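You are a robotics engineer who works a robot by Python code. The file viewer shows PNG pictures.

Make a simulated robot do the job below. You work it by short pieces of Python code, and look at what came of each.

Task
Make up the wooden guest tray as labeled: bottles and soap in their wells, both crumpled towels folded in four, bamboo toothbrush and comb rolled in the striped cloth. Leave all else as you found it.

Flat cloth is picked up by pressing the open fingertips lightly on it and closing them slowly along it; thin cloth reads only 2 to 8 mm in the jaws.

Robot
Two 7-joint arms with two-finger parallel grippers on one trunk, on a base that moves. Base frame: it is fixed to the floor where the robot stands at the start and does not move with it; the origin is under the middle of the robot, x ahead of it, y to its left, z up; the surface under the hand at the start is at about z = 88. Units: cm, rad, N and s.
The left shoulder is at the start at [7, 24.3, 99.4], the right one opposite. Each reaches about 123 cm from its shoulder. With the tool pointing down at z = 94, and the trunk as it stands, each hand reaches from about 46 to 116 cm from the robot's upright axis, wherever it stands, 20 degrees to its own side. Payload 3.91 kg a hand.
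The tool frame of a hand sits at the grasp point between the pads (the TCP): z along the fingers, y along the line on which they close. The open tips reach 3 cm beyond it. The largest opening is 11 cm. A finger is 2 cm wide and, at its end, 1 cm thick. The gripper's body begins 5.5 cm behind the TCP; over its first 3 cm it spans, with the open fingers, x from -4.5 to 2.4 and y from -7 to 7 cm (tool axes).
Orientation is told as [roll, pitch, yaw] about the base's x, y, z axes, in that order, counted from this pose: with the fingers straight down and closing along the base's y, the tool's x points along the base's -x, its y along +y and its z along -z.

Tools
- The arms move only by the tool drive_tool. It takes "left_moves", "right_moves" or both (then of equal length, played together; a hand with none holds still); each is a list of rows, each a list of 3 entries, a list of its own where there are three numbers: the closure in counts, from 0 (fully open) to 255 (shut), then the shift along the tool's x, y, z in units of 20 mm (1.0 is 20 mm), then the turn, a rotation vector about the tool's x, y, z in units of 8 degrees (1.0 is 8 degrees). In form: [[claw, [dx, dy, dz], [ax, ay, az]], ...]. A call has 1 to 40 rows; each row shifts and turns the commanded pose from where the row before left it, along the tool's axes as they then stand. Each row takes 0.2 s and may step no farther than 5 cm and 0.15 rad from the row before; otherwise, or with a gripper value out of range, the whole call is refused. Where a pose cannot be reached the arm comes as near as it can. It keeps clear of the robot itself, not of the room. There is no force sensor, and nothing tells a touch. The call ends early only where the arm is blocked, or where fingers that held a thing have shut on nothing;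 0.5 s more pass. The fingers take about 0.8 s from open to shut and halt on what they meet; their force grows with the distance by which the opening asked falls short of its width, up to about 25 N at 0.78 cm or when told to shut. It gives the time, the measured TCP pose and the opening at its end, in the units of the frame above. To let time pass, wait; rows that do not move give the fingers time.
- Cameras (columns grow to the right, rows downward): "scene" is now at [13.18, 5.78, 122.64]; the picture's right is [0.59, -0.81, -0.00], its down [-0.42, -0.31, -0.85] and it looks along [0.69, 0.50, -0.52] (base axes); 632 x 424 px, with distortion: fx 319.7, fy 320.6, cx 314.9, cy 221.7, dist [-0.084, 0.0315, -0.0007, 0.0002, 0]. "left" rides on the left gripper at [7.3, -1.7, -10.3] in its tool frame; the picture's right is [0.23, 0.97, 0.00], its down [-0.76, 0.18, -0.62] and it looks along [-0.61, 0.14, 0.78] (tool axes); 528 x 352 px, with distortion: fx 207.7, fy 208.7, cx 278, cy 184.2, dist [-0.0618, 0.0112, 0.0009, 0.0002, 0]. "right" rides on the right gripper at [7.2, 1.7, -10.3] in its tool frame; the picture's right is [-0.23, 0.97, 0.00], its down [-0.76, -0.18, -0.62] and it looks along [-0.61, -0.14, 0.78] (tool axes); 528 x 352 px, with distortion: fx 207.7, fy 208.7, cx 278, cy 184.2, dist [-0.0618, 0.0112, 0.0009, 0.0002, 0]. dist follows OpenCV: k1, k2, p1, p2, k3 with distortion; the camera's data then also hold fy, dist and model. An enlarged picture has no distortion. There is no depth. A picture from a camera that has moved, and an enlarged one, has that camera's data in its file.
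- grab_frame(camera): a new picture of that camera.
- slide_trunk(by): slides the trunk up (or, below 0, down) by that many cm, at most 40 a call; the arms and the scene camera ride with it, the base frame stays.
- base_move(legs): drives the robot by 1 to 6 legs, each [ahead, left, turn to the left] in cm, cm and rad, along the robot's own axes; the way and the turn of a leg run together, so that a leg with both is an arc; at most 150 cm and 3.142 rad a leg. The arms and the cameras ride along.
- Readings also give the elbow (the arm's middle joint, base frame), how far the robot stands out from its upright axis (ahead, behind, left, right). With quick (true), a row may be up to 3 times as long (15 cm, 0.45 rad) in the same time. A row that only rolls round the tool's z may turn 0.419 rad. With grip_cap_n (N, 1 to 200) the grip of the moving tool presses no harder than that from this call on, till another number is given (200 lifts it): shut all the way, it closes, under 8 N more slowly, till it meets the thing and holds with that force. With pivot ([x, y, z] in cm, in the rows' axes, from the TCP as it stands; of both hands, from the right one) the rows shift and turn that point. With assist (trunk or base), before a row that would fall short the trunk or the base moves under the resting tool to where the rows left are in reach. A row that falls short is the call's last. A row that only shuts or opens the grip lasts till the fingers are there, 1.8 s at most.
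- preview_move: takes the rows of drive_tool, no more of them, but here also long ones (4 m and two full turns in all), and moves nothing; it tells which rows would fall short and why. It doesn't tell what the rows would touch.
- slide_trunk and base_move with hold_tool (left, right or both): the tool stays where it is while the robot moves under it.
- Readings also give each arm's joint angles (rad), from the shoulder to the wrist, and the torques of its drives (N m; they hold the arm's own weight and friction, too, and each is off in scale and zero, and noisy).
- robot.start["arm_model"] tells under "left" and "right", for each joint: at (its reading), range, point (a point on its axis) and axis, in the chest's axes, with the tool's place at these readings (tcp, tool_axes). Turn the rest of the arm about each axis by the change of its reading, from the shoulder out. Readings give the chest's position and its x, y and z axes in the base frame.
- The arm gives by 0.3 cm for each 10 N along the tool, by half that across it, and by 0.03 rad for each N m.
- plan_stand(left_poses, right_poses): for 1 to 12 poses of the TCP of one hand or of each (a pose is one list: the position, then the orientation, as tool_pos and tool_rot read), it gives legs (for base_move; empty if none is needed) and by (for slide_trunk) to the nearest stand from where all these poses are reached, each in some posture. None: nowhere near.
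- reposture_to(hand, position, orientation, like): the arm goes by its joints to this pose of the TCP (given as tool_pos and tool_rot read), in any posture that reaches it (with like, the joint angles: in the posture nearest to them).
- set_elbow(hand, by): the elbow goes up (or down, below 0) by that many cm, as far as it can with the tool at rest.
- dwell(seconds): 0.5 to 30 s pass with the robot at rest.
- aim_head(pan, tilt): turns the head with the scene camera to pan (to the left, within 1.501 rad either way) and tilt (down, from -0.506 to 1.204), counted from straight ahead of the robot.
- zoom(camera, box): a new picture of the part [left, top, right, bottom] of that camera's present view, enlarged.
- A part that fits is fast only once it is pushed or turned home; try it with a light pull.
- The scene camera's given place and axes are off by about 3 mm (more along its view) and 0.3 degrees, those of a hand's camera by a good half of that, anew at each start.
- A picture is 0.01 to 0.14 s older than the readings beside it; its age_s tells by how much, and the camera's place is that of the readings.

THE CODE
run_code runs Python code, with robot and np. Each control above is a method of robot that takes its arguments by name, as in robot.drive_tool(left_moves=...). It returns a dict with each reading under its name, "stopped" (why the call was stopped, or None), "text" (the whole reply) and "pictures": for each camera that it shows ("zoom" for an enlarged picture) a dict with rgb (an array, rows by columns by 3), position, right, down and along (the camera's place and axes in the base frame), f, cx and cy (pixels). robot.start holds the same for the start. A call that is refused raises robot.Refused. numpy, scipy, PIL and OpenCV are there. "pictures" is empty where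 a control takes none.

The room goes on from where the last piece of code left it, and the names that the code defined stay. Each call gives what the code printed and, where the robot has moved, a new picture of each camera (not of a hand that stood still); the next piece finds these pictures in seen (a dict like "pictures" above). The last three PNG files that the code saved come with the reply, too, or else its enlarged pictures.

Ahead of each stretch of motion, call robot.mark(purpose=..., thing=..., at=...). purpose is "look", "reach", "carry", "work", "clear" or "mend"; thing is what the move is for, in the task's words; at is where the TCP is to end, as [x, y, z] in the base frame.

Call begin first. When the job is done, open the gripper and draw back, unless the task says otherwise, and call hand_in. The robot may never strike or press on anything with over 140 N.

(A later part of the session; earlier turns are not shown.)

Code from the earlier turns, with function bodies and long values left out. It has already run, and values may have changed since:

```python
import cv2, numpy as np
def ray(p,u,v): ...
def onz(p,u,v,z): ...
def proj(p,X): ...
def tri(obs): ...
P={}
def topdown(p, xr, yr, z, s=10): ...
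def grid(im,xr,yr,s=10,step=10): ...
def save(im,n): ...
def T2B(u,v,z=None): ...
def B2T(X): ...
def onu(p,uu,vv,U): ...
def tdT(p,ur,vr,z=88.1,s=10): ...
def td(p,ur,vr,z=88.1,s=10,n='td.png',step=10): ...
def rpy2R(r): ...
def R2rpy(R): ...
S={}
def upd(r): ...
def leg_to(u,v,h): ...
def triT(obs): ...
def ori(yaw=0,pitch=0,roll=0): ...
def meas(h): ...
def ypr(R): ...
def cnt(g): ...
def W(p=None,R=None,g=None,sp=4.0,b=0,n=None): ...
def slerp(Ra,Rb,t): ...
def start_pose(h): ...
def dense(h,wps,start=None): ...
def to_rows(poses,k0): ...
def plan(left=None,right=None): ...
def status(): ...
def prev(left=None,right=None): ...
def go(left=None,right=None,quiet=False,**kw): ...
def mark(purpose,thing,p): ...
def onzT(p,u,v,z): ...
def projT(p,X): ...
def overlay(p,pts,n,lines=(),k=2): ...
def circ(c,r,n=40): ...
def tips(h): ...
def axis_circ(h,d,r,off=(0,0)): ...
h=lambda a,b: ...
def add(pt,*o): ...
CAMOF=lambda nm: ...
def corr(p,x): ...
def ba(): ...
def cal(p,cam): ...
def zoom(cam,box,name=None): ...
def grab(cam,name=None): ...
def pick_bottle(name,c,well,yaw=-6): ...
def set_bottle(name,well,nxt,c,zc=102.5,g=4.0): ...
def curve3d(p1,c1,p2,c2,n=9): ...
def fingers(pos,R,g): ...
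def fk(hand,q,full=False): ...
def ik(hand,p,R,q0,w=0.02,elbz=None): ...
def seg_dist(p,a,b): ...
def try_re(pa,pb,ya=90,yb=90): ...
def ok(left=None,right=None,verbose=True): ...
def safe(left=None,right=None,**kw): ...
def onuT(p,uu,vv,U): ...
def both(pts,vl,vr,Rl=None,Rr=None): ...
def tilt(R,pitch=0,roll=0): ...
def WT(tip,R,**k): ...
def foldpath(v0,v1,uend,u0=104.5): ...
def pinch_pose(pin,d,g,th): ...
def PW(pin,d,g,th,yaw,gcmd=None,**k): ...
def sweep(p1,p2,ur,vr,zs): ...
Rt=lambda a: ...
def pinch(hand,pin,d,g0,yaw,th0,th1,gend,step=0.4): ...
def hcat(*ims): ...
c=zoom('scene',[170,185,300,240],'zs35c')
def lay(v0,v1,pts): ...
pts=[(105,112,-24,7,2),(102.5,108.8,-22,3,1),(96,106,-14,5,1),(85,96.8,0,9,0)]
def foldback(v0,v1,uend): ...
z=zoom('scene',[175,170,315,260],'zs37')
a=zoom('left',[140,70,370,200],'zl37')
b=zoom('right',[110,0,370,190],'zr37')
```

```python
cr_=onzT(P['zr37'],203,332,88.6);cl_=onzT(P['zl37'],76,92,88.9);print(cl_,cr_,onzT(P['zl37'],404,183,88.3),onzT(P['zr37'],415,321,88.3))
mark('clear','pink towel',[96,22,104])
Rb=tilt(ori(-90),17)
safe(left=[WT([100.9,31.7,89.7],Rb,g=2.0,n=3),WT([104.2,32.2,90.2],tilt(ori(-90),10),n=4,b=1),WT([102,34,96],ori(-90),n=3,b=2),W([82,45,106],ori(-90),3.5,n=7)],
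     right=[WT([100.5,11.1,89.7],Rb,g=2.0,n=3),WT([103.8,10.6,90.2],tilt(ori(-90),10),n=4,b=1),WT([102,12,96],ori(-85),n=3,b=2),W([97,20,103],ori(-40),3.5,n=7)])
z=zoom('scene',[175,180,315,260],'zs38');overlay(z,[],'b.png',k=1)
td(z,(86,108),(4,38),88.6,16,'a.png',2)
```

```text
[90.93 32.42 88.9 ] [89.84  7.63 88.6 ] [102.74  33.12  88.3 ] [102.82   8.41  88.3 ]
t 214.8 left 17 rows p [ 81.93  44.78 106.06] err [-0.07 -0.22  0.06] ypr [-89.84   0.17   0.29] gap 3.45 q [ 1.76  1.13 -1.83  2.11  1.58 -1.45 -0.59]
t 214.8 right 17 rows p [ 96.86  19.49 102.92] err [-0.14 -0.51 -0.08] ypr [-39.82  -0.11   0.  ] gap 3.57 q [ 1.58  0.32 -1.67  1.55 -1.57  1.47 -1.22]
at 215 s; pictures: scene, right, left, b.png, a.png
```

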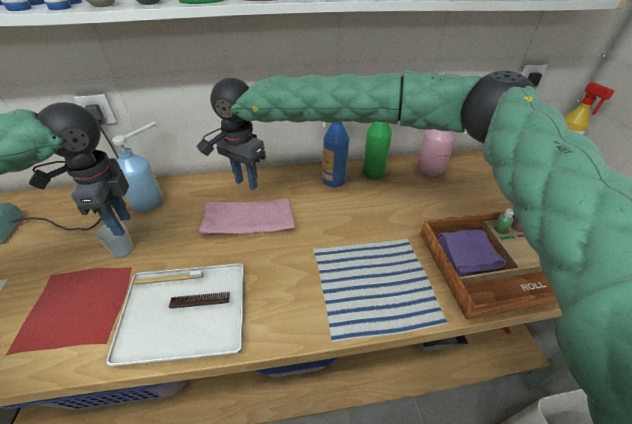

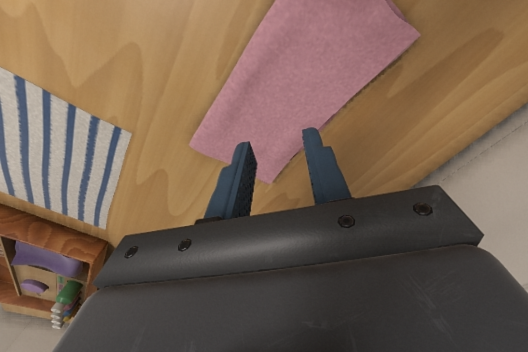

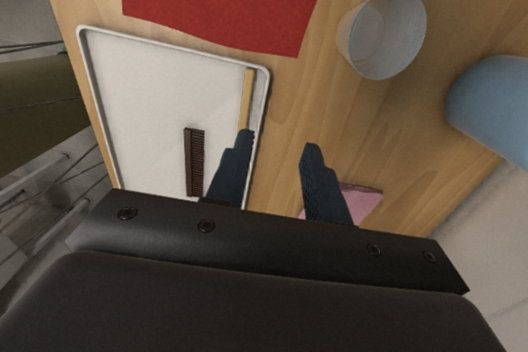

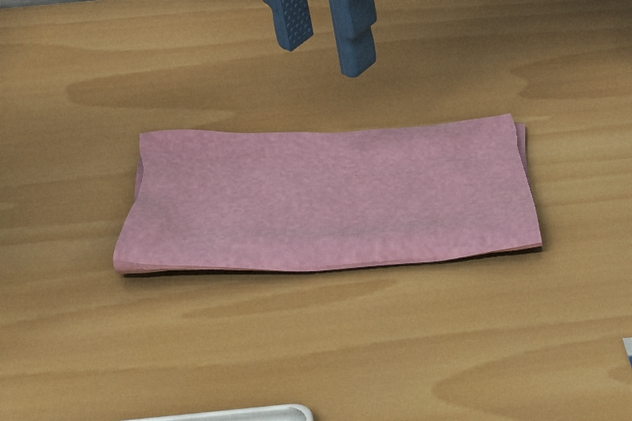

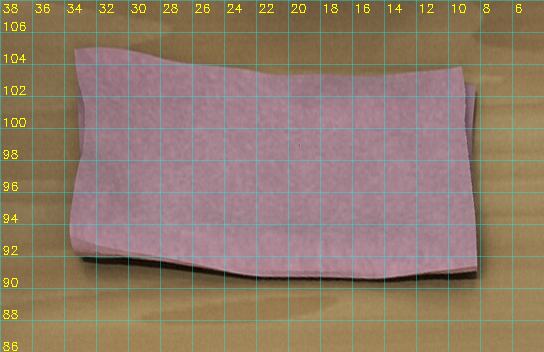

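```python
pin=np.array([97.6,29.4,88.55])
w=PW(pin+[0,0,3],(0,1),4.4,7,0,sp=2.5);w0=PW(pin,(0,1),4.4,7,0)
mark('reach','pink towel end',w0['p'])
safe(right=[W(w['p']+[0,0,4],w['R'],4.4,sp=3,b=3),w])
z=zoom('right',[175,30,405,215],'zr39')
overlay(z,[],'a.png',fingers(w0['p'],w0['R'],4.4))
a=tdT(grab('right'),(86,108),(4,38),88.6,14);b=tdT(grab('left'),(86,108),(4,38),88.6,14)
save(hcat(grid(b,(86,108),(4,38),14,2),grid(a,(86,108),(4,38),14,2)),'c.png')
```

```text
t 217.2 right 8 rows p [97.6  31.95 94.22] err [ 0.    0.   -0.04] ypr [-0.06 -0.11 -7.1 ] gap 4.47 q [ 1.51  0.04 -1.75  1.28 -1.62  1.49 -1.9 ]
at 217 s; pictures: scene, right, a.png, c.png
```

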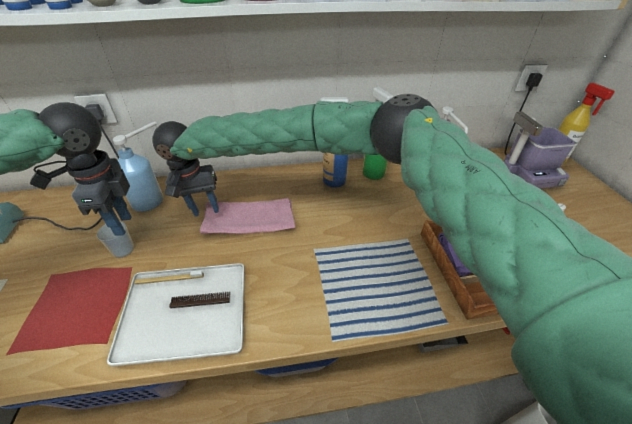

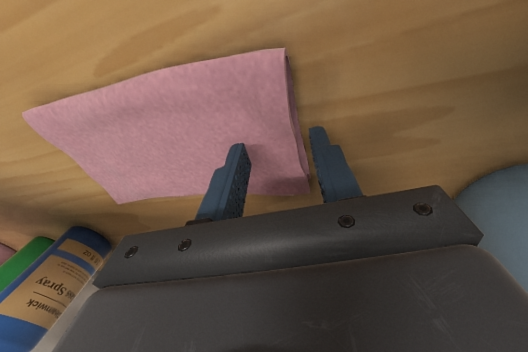

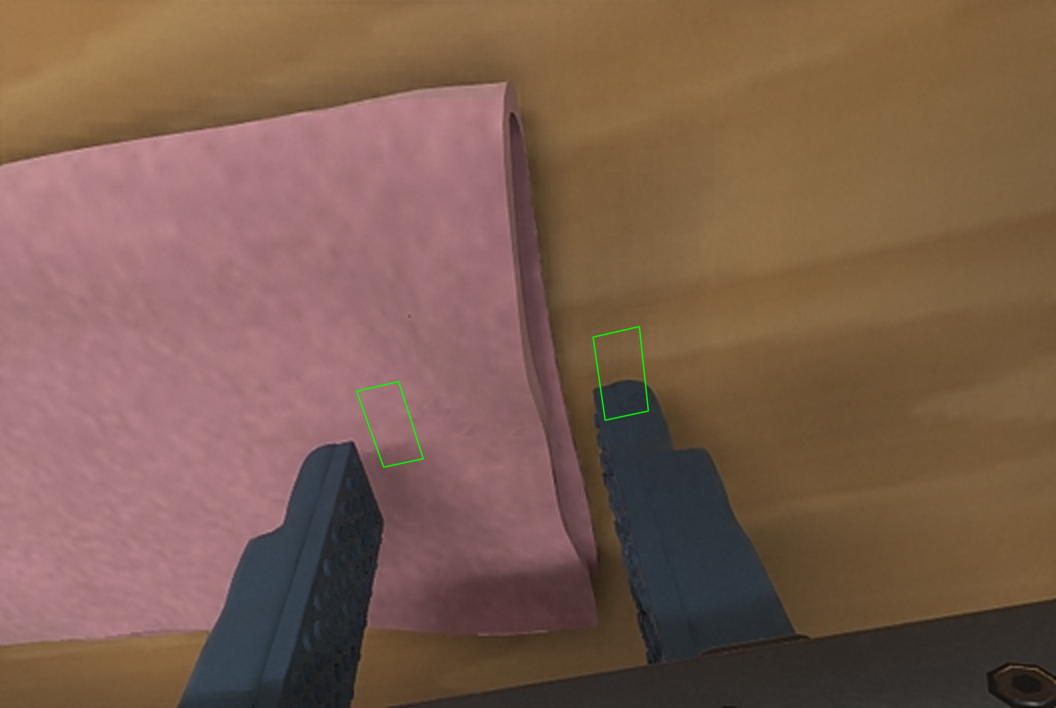

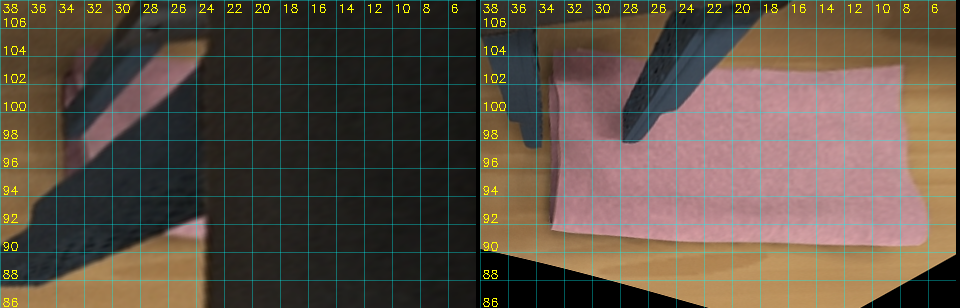

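```python
pin=np.array([97.6,29.2,88.5])
safe(right=[PW(pin+[0,0,1],(0,1),4.4,7,0,sp=1.5),PW(pin,(0,1),4.4,7,0,n=2),W(n=1)]+pinch('right',pin,(0,1),4.4,0,7,14,1.3))
print(S['right_joint torques'])
z=zoom('right',[205,40,375,200],'zr40');overlay(z,[],'a.png',k=1)
if 0.6<S['right_finger_gap']<1.7:
    mark('work','pink towel',[96.7,10.2,92.6])
    safe(right=[WT([97.5,27.8,94.0],ori(0,0,-12),n=4,b=2),WT([97.2,20.5,97.4],ori(0,0,3),n=5,b=2),WT([96.9,15.5,95.2],ori(0,0,18),n=4,b=1.5),WT([96.8,13.2,92.7],ori(0,0,29),n=3,b=1),WT([96.7,12.0,90.5],ori(0,0,36),n=3)])
    z=zoom('scene',[215,175,315,245],'zs41');overlay(z,[],'b.png',k=1)
    z=zoom('right',[150,20,420,220],'zr41');overlay(z,[],'c.png',k=1)
```

```text
t 220.3 right 15 rows p [97.58 30.66 91.37] err [-0.02  0.1   0.12] ypr [  0.06   0.17 -13.81] gap 0.84 q [ 1.5   0.01 -1.81  1.24 -1.64  1.55 -1.9 ]
[47.5, 2.05, 13.45, -5.91, -0.13, 0.04, 0.56]
t 225.3 right 19 rows p [96.77 10.24 92.83] err [ 0.07  0.01 -0.1 ] ypr [ 0.29  0.   35.92] gap 0.78 q [ 1.25  0.62 -1.48  1.65 -1.46  0.98 -2.27]
at 225 s; pictures: scene, right, a.png, b.png, c.png
```

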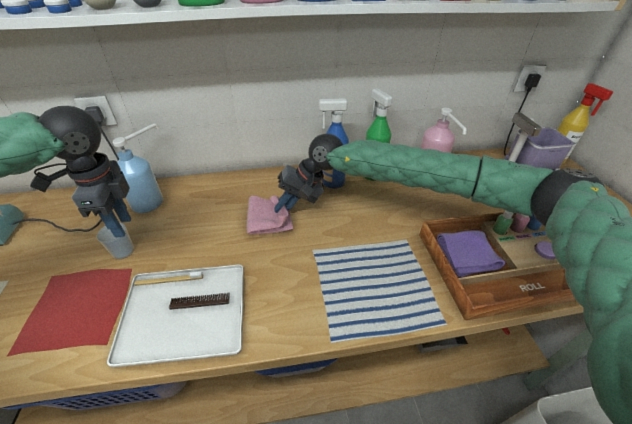

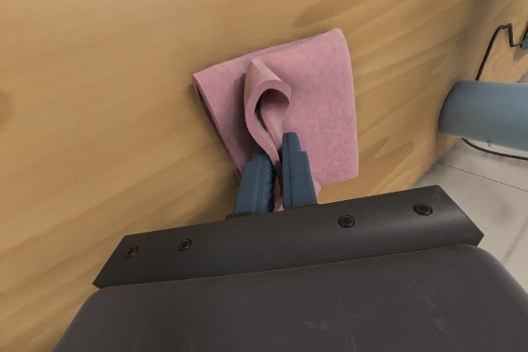

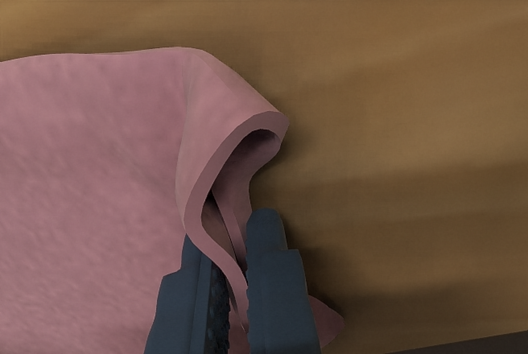

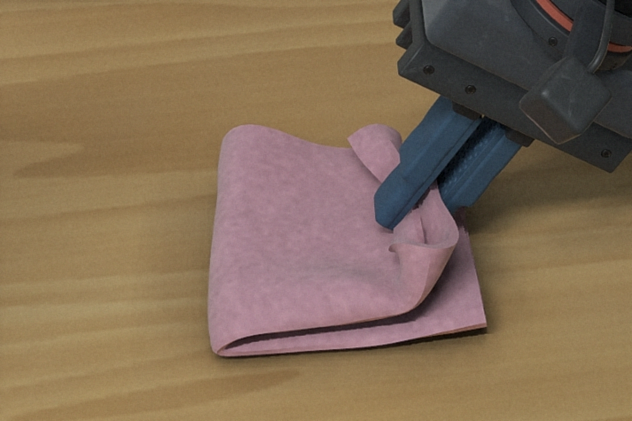

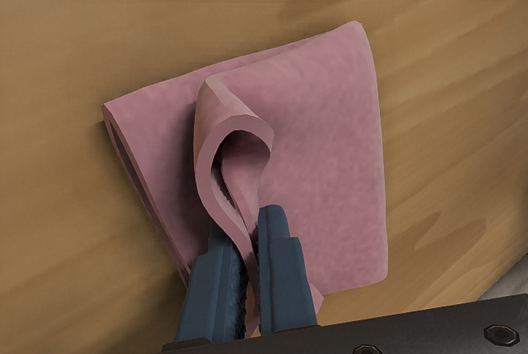

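```python
mark('clear','pink towel',[96.7,6,98])
safe(right=[WT([96.7,11.6,90.8],ori(0,0,36),g=2.4,n=3),WT([96.7,6.8,91.2],ori(0,0,32),n=5,b=1),WT([96.7,7.5,95],ori(0,0,15),g=5.5,n=3)])
z=zoom('scene',[215,175,315,245],'zs42');overlay(z,[],'b.png',k=1)
z=zoom('right',[190,0,460,200],'zr42');overlay(z,[],'a.png',k=1)
td(grab('right'),(86,108),(4,26),89.2,20,'c.png',2)
```

```text
t 228.0 right 11 rows p [96.64  6.65 98.04] err [-0.06 -0.08  0.14] ypr [-0.34 -0.17 15.01] gap 5.49 q [ 1.45  0.61 -1.6   1.69 -1.56  1.25 -2.08]
at 228 s; pictures: scene, right, b.png, a.png, c.png
```

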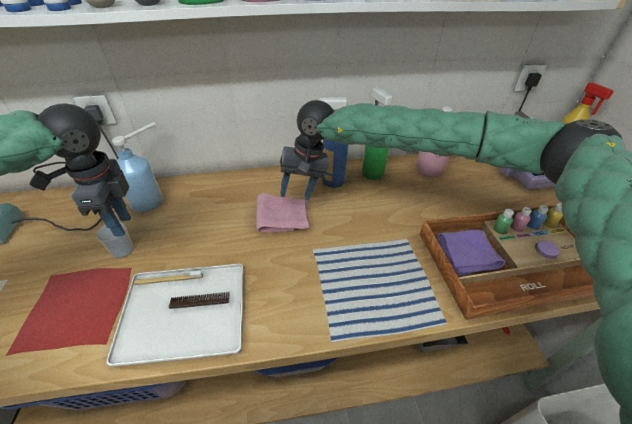

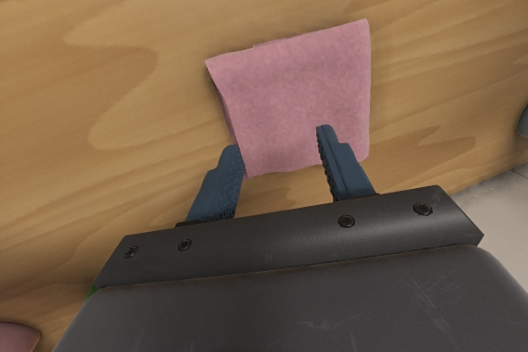

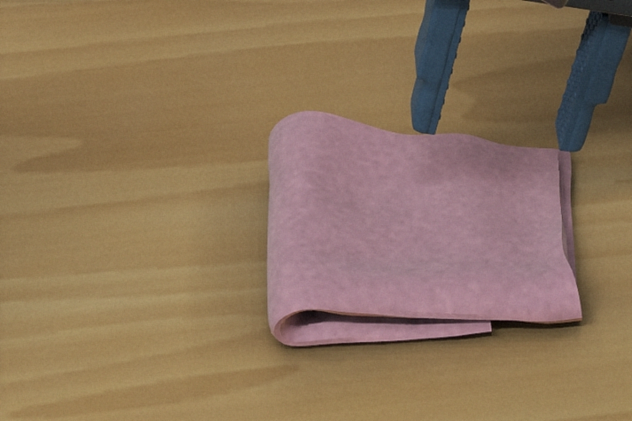

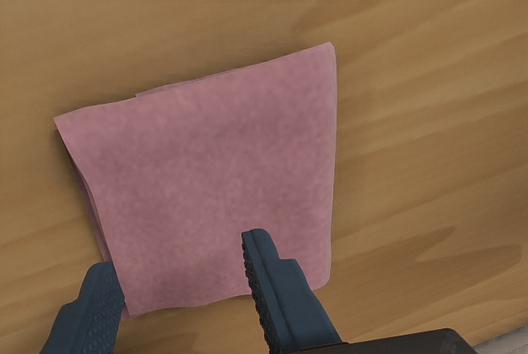

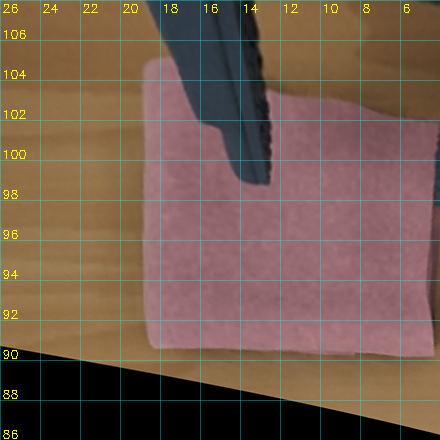

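```python
print('top end',triT([(P['zs42'],581,320),(P['zr42'],54,118)]),'bottom end',triT([(P['zs42'],491,324),(P['zr42'],135,95)]),onzT(P['zr42'],97,215,88.4),onzT(P['zr42'],130,315,88.8))
pin=np.array([96.3,7.4,88.5])
mark('mend','pink towel',[96.5,10,92.5])
safe(right=[PW(pin+[0,0,1.8],(0,-1),4.2,8,0,sp=2,b=1),PW(pin,(0,-1),4.2,7,0,n=2),W(n=1)]+pinch('right',pin,(0,-1),4.2,0,7,14,1.2))
z=zoom('scene',[240,180,325,240],'zs43');overlay(z,[],'b.png',k=1)
z=zoom('right',[190,20,430,210],'zr43');overlay(z,[],'a.png',k=1)
```

```text
top end (array([90.28,  4.38, 88.87]), [0.03, 0.03]) bottom end (array([90.36,  8.36, 89.05]), [0.05, 0.05]) [95.25  4.53 88.4 ] [102.12   4.14  88.8 ]
t 231.1 right 15 rows p [96.35  6.05 91.41] err [ 0.05 -0.04  0.14] ypr [ 0.29  0.17 13.98] gap 0.75 q [ 1.39  0.6  -1.64  1.66 -1.61  1.2  -2.11]
at 231 s; pictures: scene, right, b.png, a.png
```

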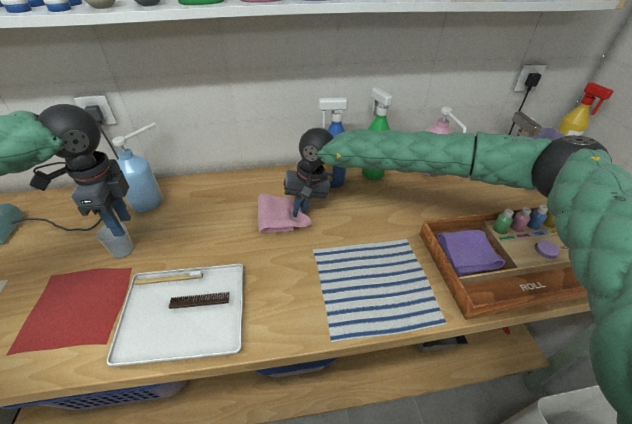

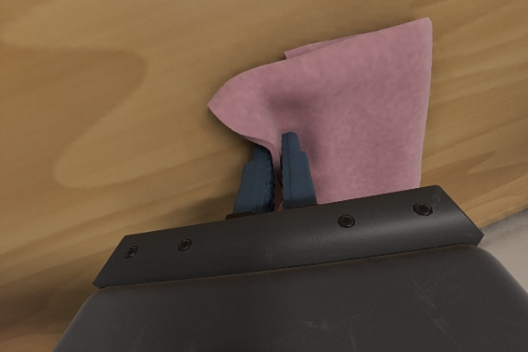

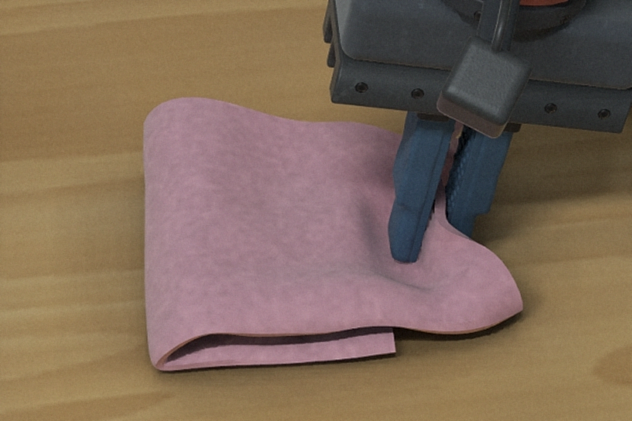

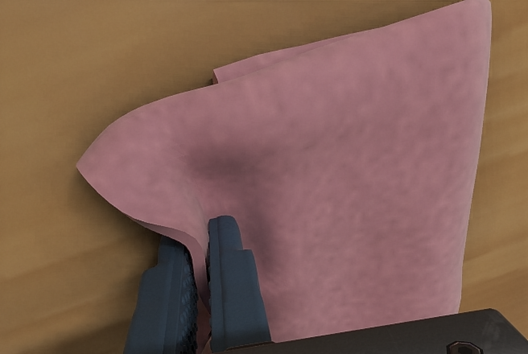

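```python
safe(right=[WT([96.4,9.5,93.3],ori(0,0,12),n=4,b=2),WT([96.6,18.5,97.6],ori(0,0,3),n=6),WT([96.7,14.3,95],ori(0,0,12),n=4,b=1.5),WT([96.7,12.1,92.4],ori(0,0,17),n=3,b=1),WT([96.7,11.1,89.9],ori(0,0,20),n=3)])
z=zoom('scene',[230,180,315,240],'zs44');overlay(z,[],'b.png',k=1)
z=zoom('right',[170,10,430,210],'zr44');overlay(z,[],'a.png',k=1)
td(grab('right'),(86,108),(4,26),89.0,20,'c.png',2)
```

```text
t 238.1 right 20 rows p [96.64 10.12 92.47] err [-0.06  0.05 -0.25] ypr [-0.06  0.   20.  ] gap 0.72 q [ 1.36  0.56 -1.59  1.65 -1.59  1.14 -2.1 ]
at 238 s; pictures: scene, right, b.png, a.png, c.png
```

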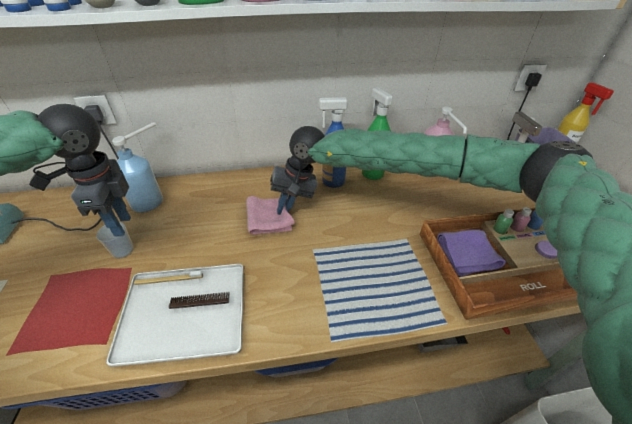

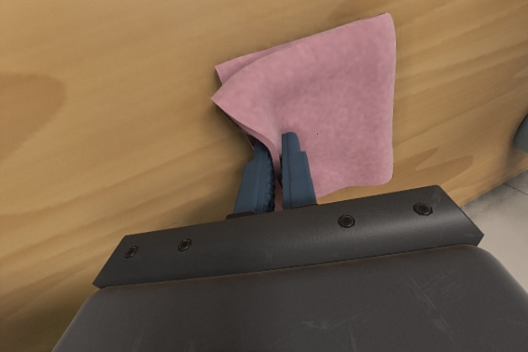

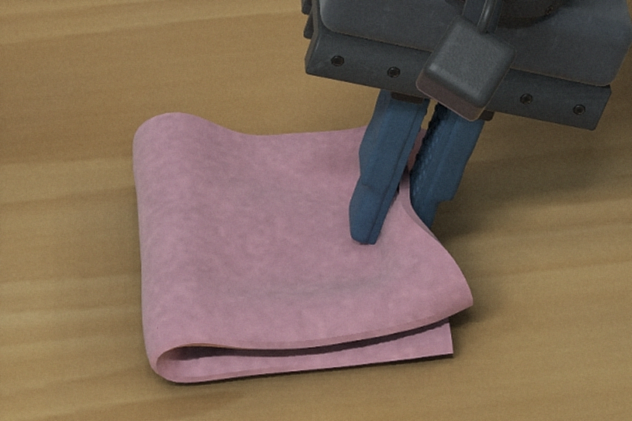

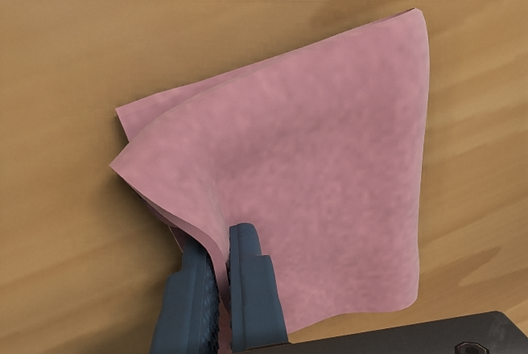

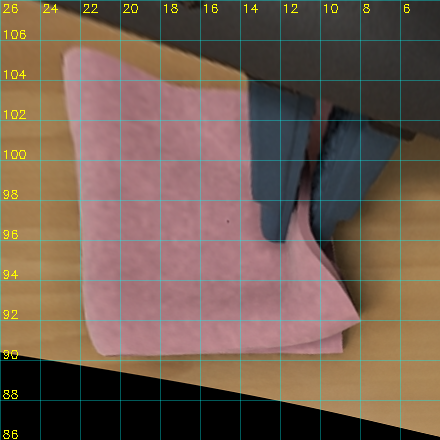

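```python
pin=np.array([96.8,14.2,89.28])
mark('reach','folded pink towel',PW(pin,(0,-1),6.2,11.5,0)['p'])
safe(right=[PW([96.7,11.6,90.2],(0,-1),2.4,14,0,n=2),PW([96.7,11.8,91.0],(0,-1),4.6,10,0,n=3),PW([96.8,14.2,91.2],(0,-1),6.4,11,0,n=3,b=.6),PW(pin+[0,0,.9],(0,-1),6.4,11.5,0,n=2)])
z=zoom('scene',[230,180,315,240],'zs45');overlay(z,[],'b.png',k=1)
z=zoom('right',[150,20,420,215],'zr45');w0=PW(pin,(0,-1),6.4,11.5,0);overlay(z,[],'a.png',fingers(w0['p'],w0['R'],6.4),k=1)
```

```text
t 240.5 right 10 rows p [96.8  10.54 92.53] err [-0.    0.07  0.05] ypr [-0.06 -0.11 11.4 ] gap 6.42 q [ 1.41  0.52 -1.64  1.63 -1.64  1.25 -2.04]
at 241 s; pictures: scene, right, b.png, a.png
```

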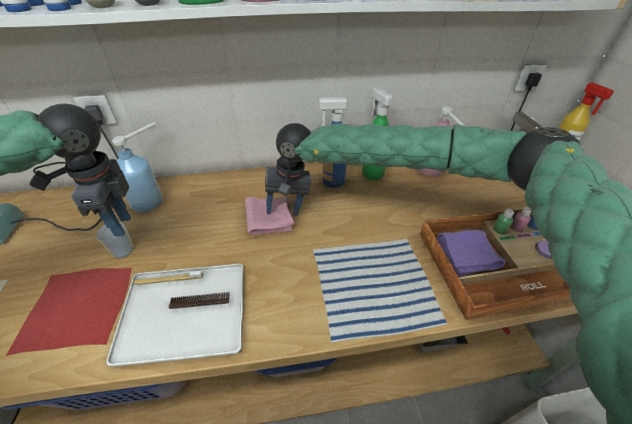

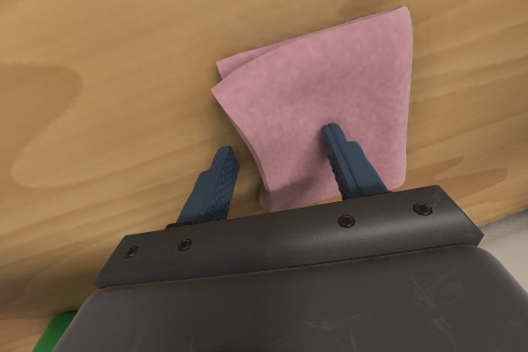

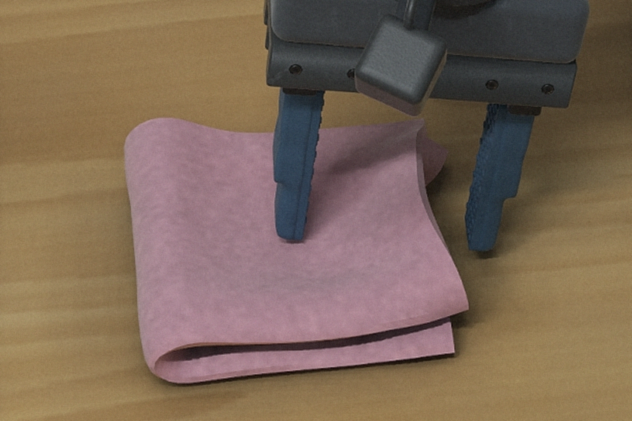

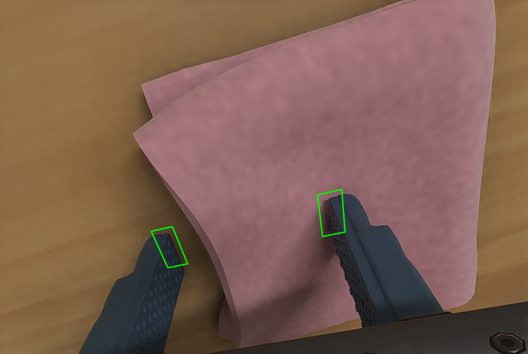

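```python
pin=np.array([96.8,14.5,89.27])
mark('work','folded pink towel',PW(pin,(0,-1),2.0,20,0)['p'])
safe(right=[PW(pin,(0,-1),6.4,11.5,0,n=2),W(n=1)]+pinch('right',pin,(0,-1),6.4,0,11.5,20,2.0,step=0.6))
print(S['right_joint torques'])
z=zoom('right',[170,20,420,200],'zr46');overlay(z,[],'c.png',k=1)
if S['right_finger_gap']>1.0:
    mark('carry','folded pink towel',[76,-34.5,95])
    safe(right=[WT([96.8,15.0,94],ori(0,0,15),n=5)])
z=zoom('scene',[225,180,315,245],'zs47');overlay(z,[],'b.png',k=1)
z=zoom('right',[170,0,420,200],'zr47');overlay(z,[],'a.png',k=1)
```

```text
t 243.9 right 14 rows p [96.86 12.5  92.04] err [ 0.06 -0.04  0.29] ypr [ 0.29  0.11 20.23] gap 1.08 q [ 1.35  0.53 -1.58  1.62 -1.6   1.15 -2.1 ]
[39.96, 3.94, 13.5, -2.66, -0.04, -0.17, 0.32]
t 245.4 right 5 rows p [96.71 14.24 96.61] err [-0.09  0.01 -0.29] ypr [-0.52  0.   15.13] gap 0.99 q [ 1.44  0.48 -1.6   1.63 -1.59  1.24 -2.01]
at 245 s; pictures: scene, right, c.png, b.png, a.png
```

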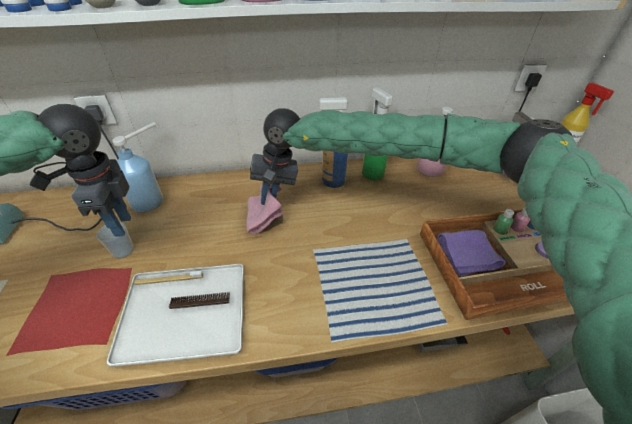

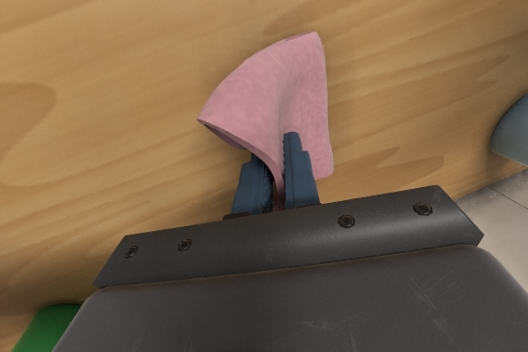

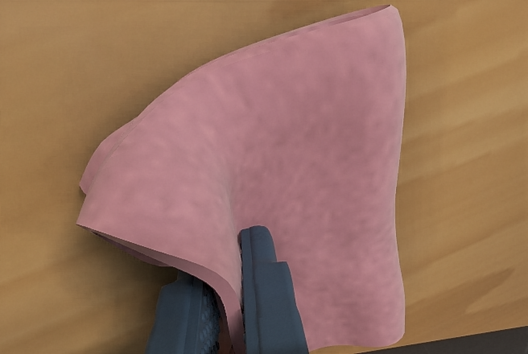

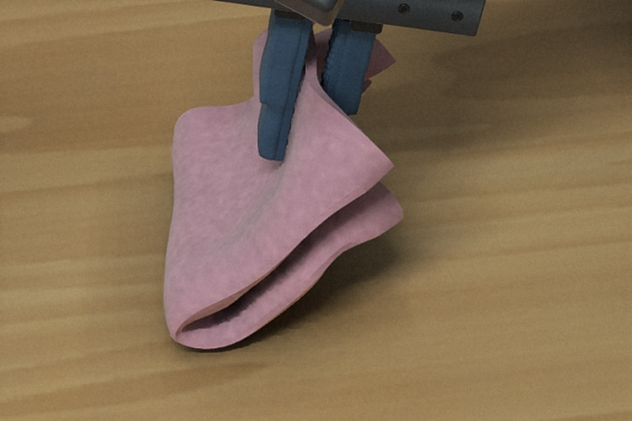

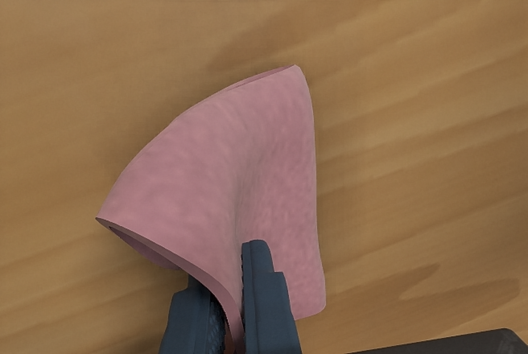

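```python
safe(right=[WT([95.5,14,104.5],ori(-12,0,8),sp=2.5,b=4),WT([81,-33.8,105],Rt(8),sp=3.5,b=2),WT([81.5,-33.8,101],Rt(6),sp=1.5)])
z=zoom('scene',[410,150,540,290],'zs48');overlay(z,[],'b.png',k=1)
z=zoom('right',[150,0,420,200],'zr48');overlay(z,[],'a.png',k=1)
```

```text
t 250.8 right 22 rows p [ 81.58 -33.83 104.17] err [ 0.39 -0.03  0.19] ypr [-88.35  -0.4    6.19] gap 0.96 q [ 1.58  1.33 -1.65  2.06 -1.69  1.42 -0.86]
at 251 s; pictures: scene, right, b.png, a.png
```

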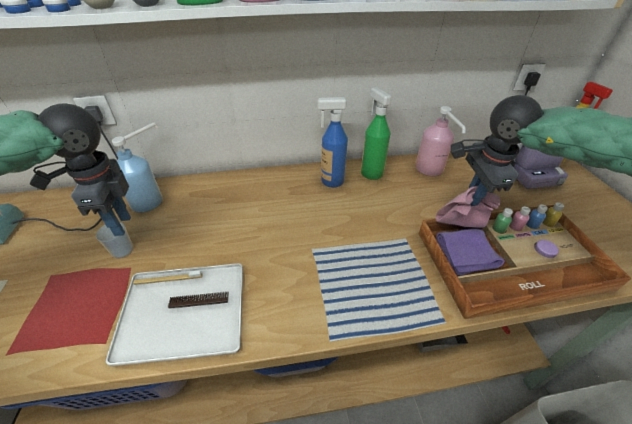

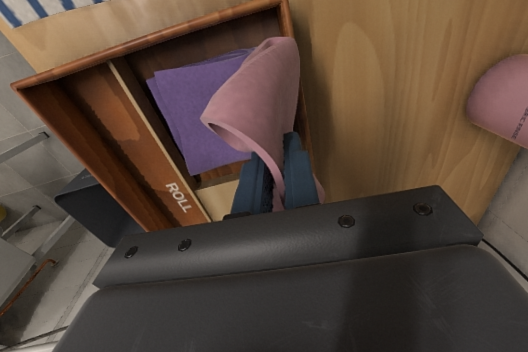

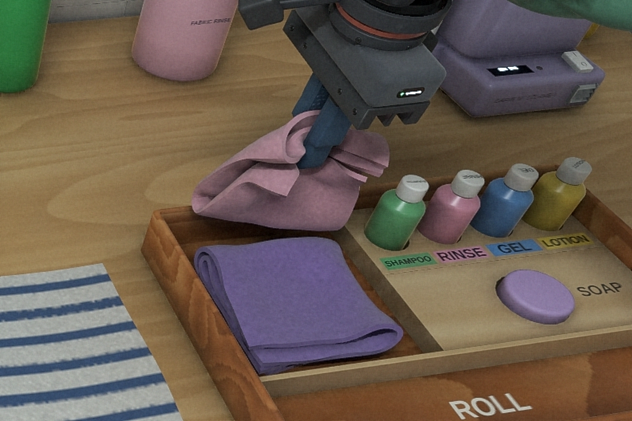

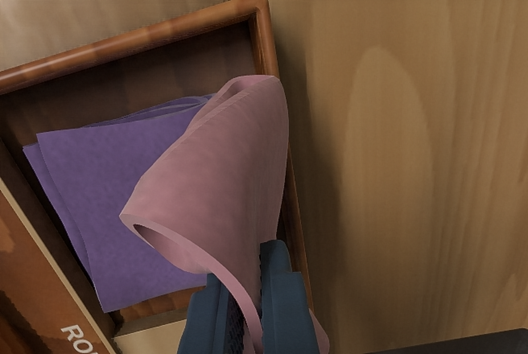

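```python
F,e=triT([(P['zs48'],194,198),(P['zr48'],276,79)]);print(F,e)
td(grab('right'),(64,90),(-48,-22),90.2,16,'c.png',2)
du=F[0]-81.9
u1=83.2-max(du,1.3)
print(u1)
safe(right=[WT([u1,-34.0,97.2],Rt(7),n=4,b=1),WT([u1-1.5,-34.0,95],Rt(12),n=3,b=1),WT([75.4,-34.0,91.9],Rt(22),n=4)])
z=zoom('scene',[410,170,520,290],'zs49');overlay(z,[],'b.png',k=1)
z=zoom('right',[130,0,420,200],'zr49');overlay(z,[],'a.png',k=1)
print(S['right_joint torques'])
```

```text
[ 84.89 -27.95  94.31] [0.21, 0.21]
80.20795470965203
t 253.6 right 11 rows p [ 74.23 -33.96  94.86] err [-0.05  0.04  0.18] ypr [-88.35  -0.8   21.83] gap 0.96 q [ 1.4   1.49 -1.72  2.27 -2.11  1.08 -0.69]
[12.9, 8.14, 11.7, -1.57, 0.22, 0.03, 0.56]
at 254 s; pictures: scene, right, c.png, b.png, a.png
```

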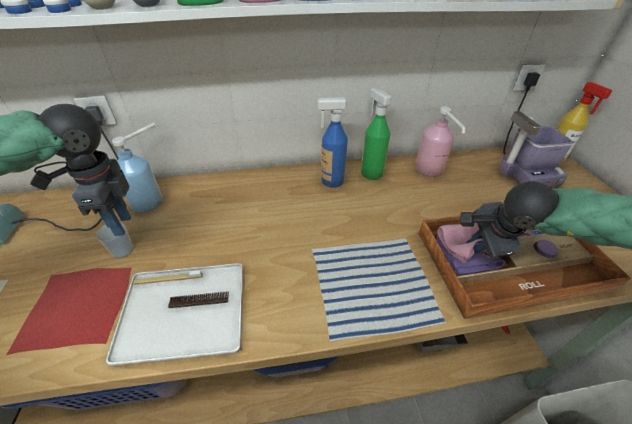

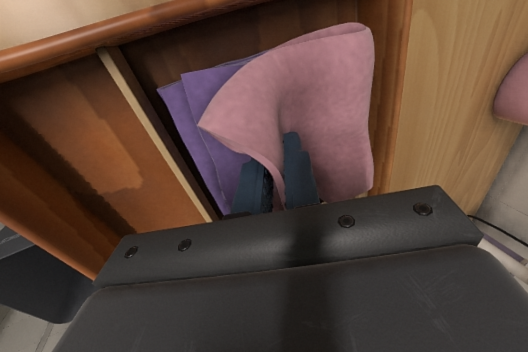

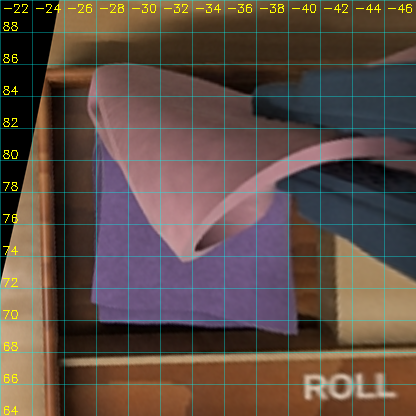

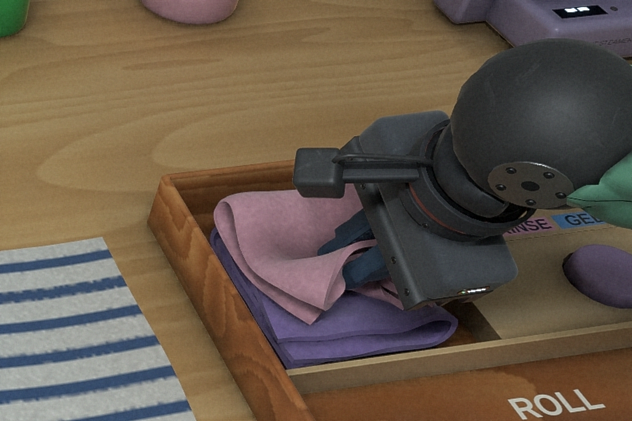

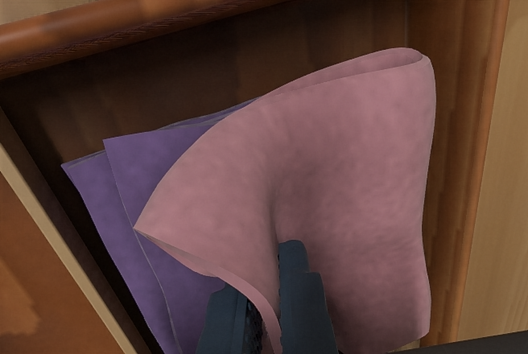

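```python
pin=np.array([75.85,-34.0,92.3]); dd=(-1,-0.026)
mark('clear','folded pink towel',[72,-33,101])
safe(right=[PW(pin,dd,2.6,16,-88.5,n=3),PW(pin+[0,0,.1],dd,4.5,8,-88.5,n=3),PW(pin+[0,0,.3],dd,6.8,3,-88.5,n=3),WT([72.3,-33.5,98.5],ori(-88.5),n=4)])
z=zoom('scene',[410,190,520,290],'zs50');overlay(z,[],'b.png',k=1)
z=zoom('right',[180,0,470,200],'zr50');overlay(z,[],'a.png',k=1)
```

```text
t 257.4 right 13 rows p [ 72.19 -33.55 101.3 ] err [-0.11 -0.05 -0.2 ] ypr [-88.81   0.23  -0.11] gap 6.84 q [ 1.51  1.44 -1.66  2.21 -1.66  1.46 -0.82]
at 257 s; pictures: scene, right, b.png, a.png
```

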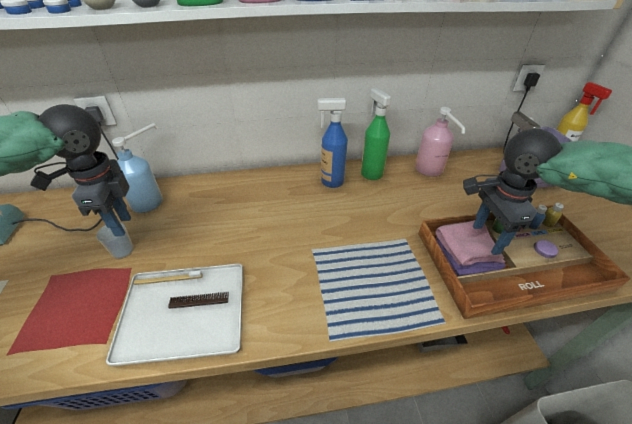

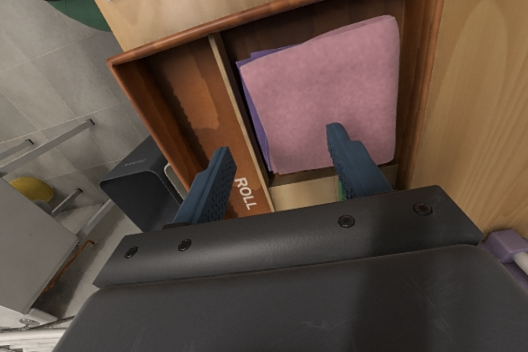

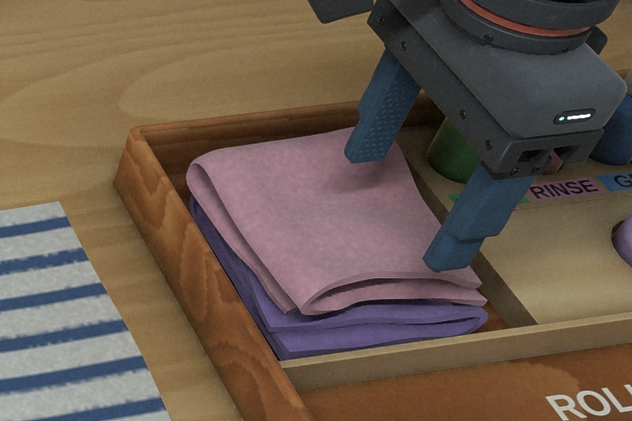

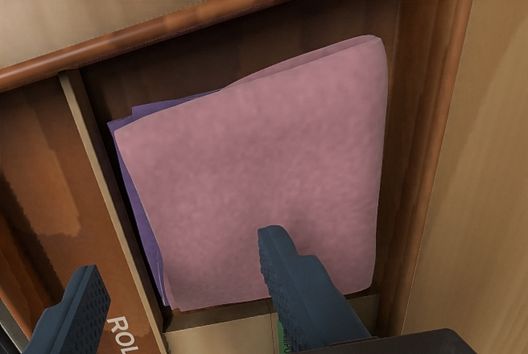

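```python
grab('right','r50')
a=zoom('scene',[125,255,245,325],'zs_items');b=zoom('left',[165,50,285,215],'zl_items')
i1=grid(tdT(a,(66,84),(20,52),88.7,20),(66,84),(20,52),20,2);i2=grid(tdT(b,(66,84),(20,52),88.7,20),(66,84),(20,52),20,2)
save(np.vstack([i1,i2]),'a.png')
c=zoom('scene',[300,225,460,350],'zs_cloth');td(c,(54,88),(-26,8),88.0,18,'b.png',2)
d=zoom('scene',[440,245,632,325],'zs_roll')
print('front-left top corner',triT([(P['r50'],109,62),(cal(P['z2_tray'],'scene'),178,328)]))
i1=grid(tdT(P['r50'],(56,74),(-50,-22),88.6,18),(56,74),(-50,-22),18,2);i2=grid(tdT(P['r27'],(56,74),(-50,-22),88.6,18),(56,74),(-50,-22),18,2)
save(hcat(i1,i2),'c.png')
```

```text
front-left top corner (array([ 59.26, -25.56,  92.65]), [0.12, 0.12])
at 257 s; pictures: a.png, b.png, c.png
```

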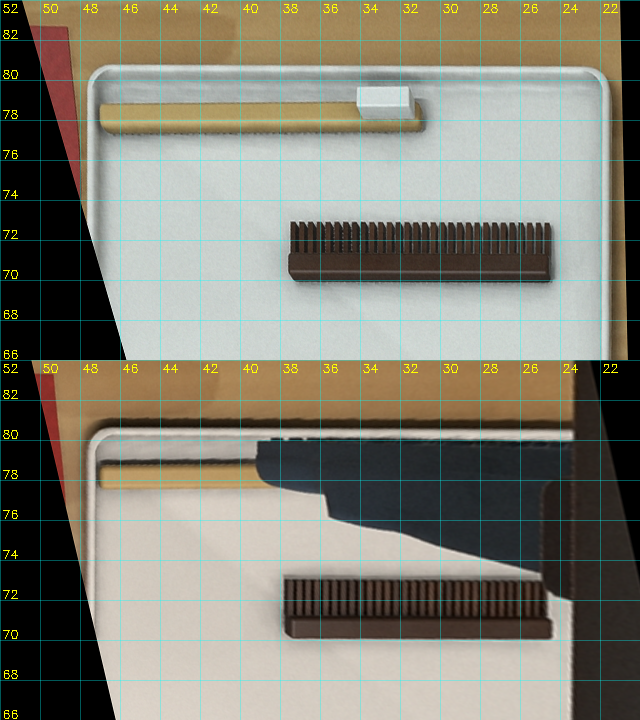

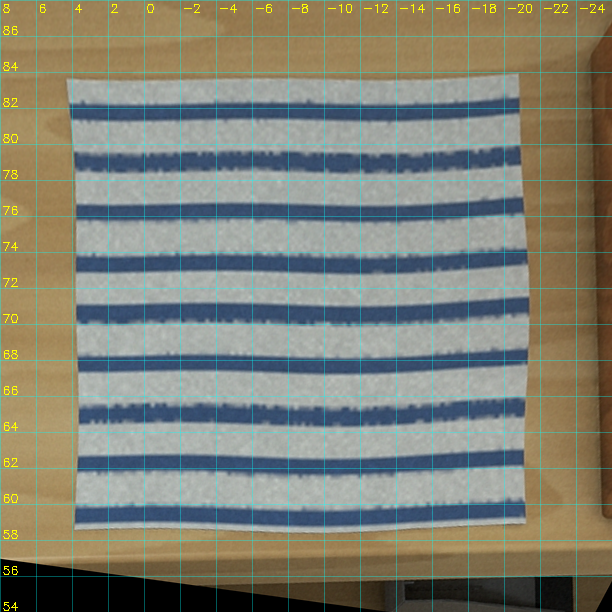

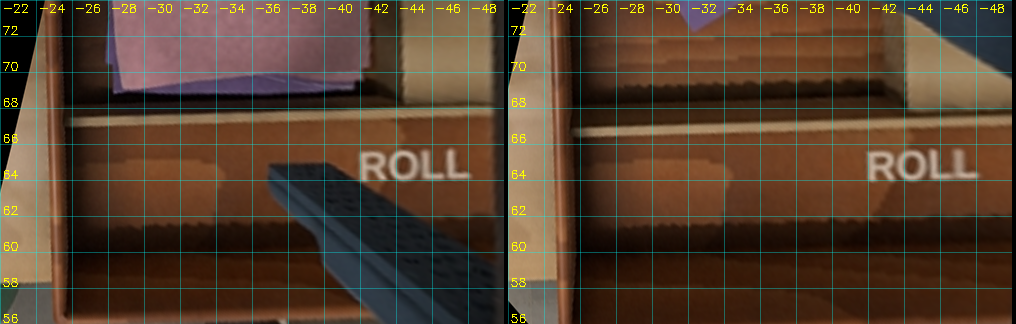

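```python
mark('reach','comb',[71.5,31.1,91.4])
safe(right=[W([71.5,31.1,101],ori(-90),4.4,sp=4.8,b=4),W([71.5,31.1,95],sp=2.5)])
z=zoom('right',[185,10,375,200],'zr51');overlay(z,[],'a.png',fingers([71.5,31.1,91.4],ori(-90),4.4),k=1)
z=zoom('scene',[425,210,520,285],'zs_towels');overlay(z,[],'b.png',k=2)
```

```text
t 261.7 right 16 rows p [71.45 31.02 94.96] err [-0.05 -0.08 -0.04] ypr [-89.95  -0.29   0.  ] gap 4.32 q [ 1.44  0.18 -1.7   1.93 -1.75  1.48  0.19]
at 262 s; pictures: scene, right, a.png, b.png
```

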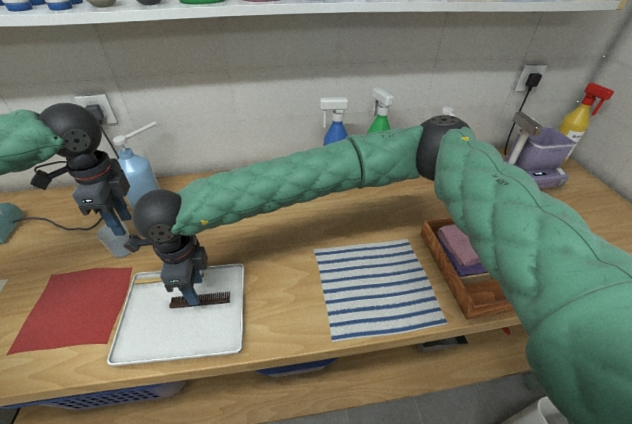

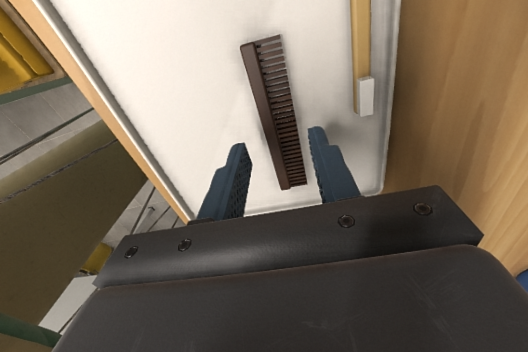

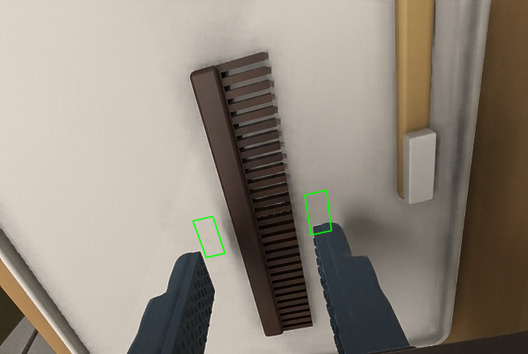

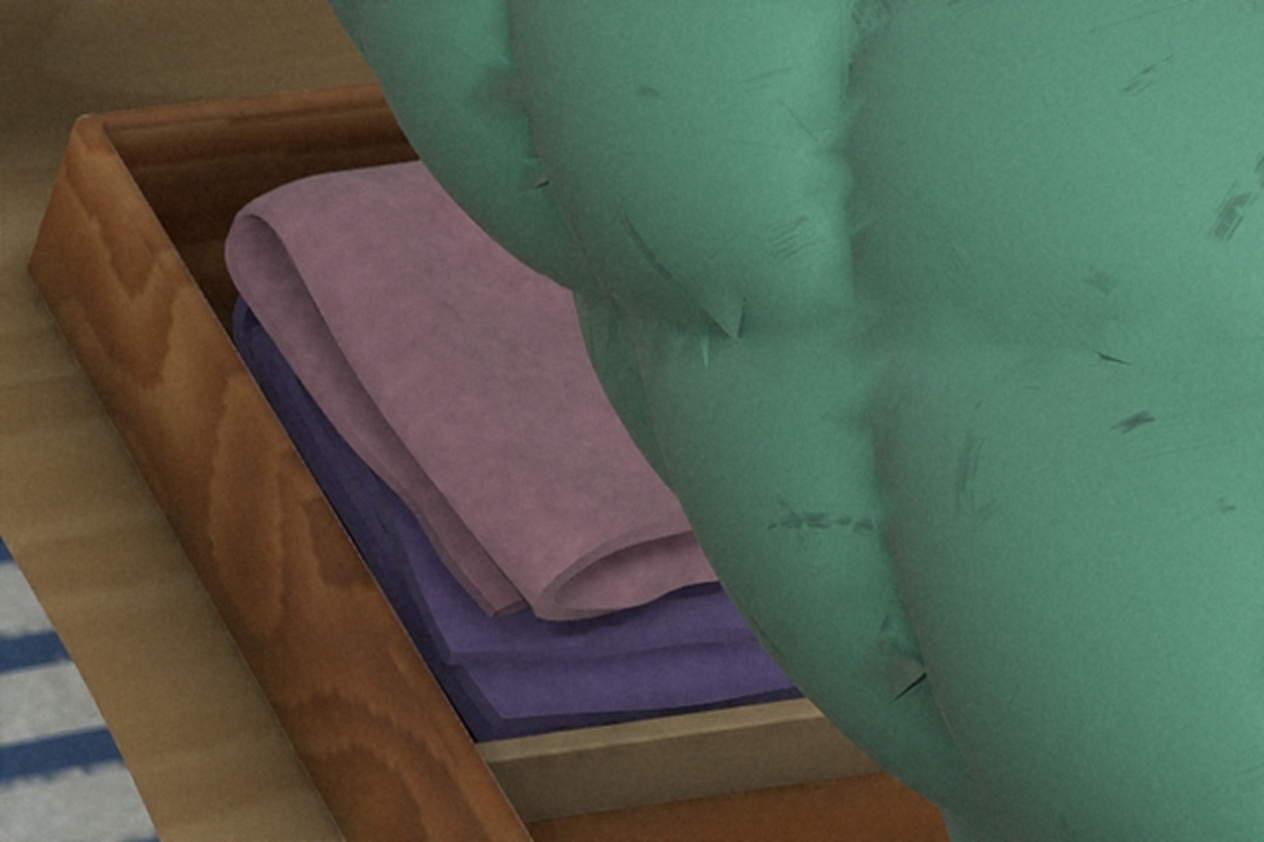

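```python
go(right=[W([71.5,31.1,91.35],ori(-90),sp=1.5),W(g=0,n=1)],grip_cap_n=9)
print(S['right_joint torques'])
assert 2.3<S['right_finger_gap']<3.2
mark('carry','comb',[75,-8.6,91.2])
safe(right=[W([71.7,30.5,96],n=3,b=2),W([75,-8.6,96],n=10,b=2),W([75,-8.6,92.4],n=3),W([75,-8.6,91.25],n=2)],
     left=[W(n=6),W([78.2,39,99],ori(-90),2.6,n=7,b=2),W([78.2,39,94.5],n=5)])
z=zoom('left',[205,40,355,200],'zl52');overlay(z,[],'a.png',fingers([78.2,39,91.35],ori(-90),2.6),k=1)
z=zoom('right',[185,10,375,210],'zr52');overlay(z,[],'b.png',k=1)
```

```text
t 263.9 right 4 rows p [71.45 31.17 91.39] err [-0.05  0.07  0.04] ypr [-89.84   0.11  -0.11] gap 2.76 q [ 1.4   0.17 -1.73  1.91 -1.8   1.45  0.18]
[39.22, 0.63, 15.64, -1.33, 0.11, 0.16, 0.46]
t 268.7 left 18 rows p [78.13 39.12 94.53] err [-0.07  0.12  0.03] ypr [-90.13   0.11  -0.11] gap 2.55 q [ 1.6   1.05 -1.9   2.16  1.41 -1.32 -0.43]
t 268.7 right 18 rows p [74.96 -8.56 91.18] err [-0.04  0.04 -0.07] ypr [-89.84   0.11  -0.11] gap 2.76 q [ 1.44  0.94 -1.78  2.2  -1.83  1.36 -0.29]
at 269 s; pictures: scene, right, left, a.png, b.png
```

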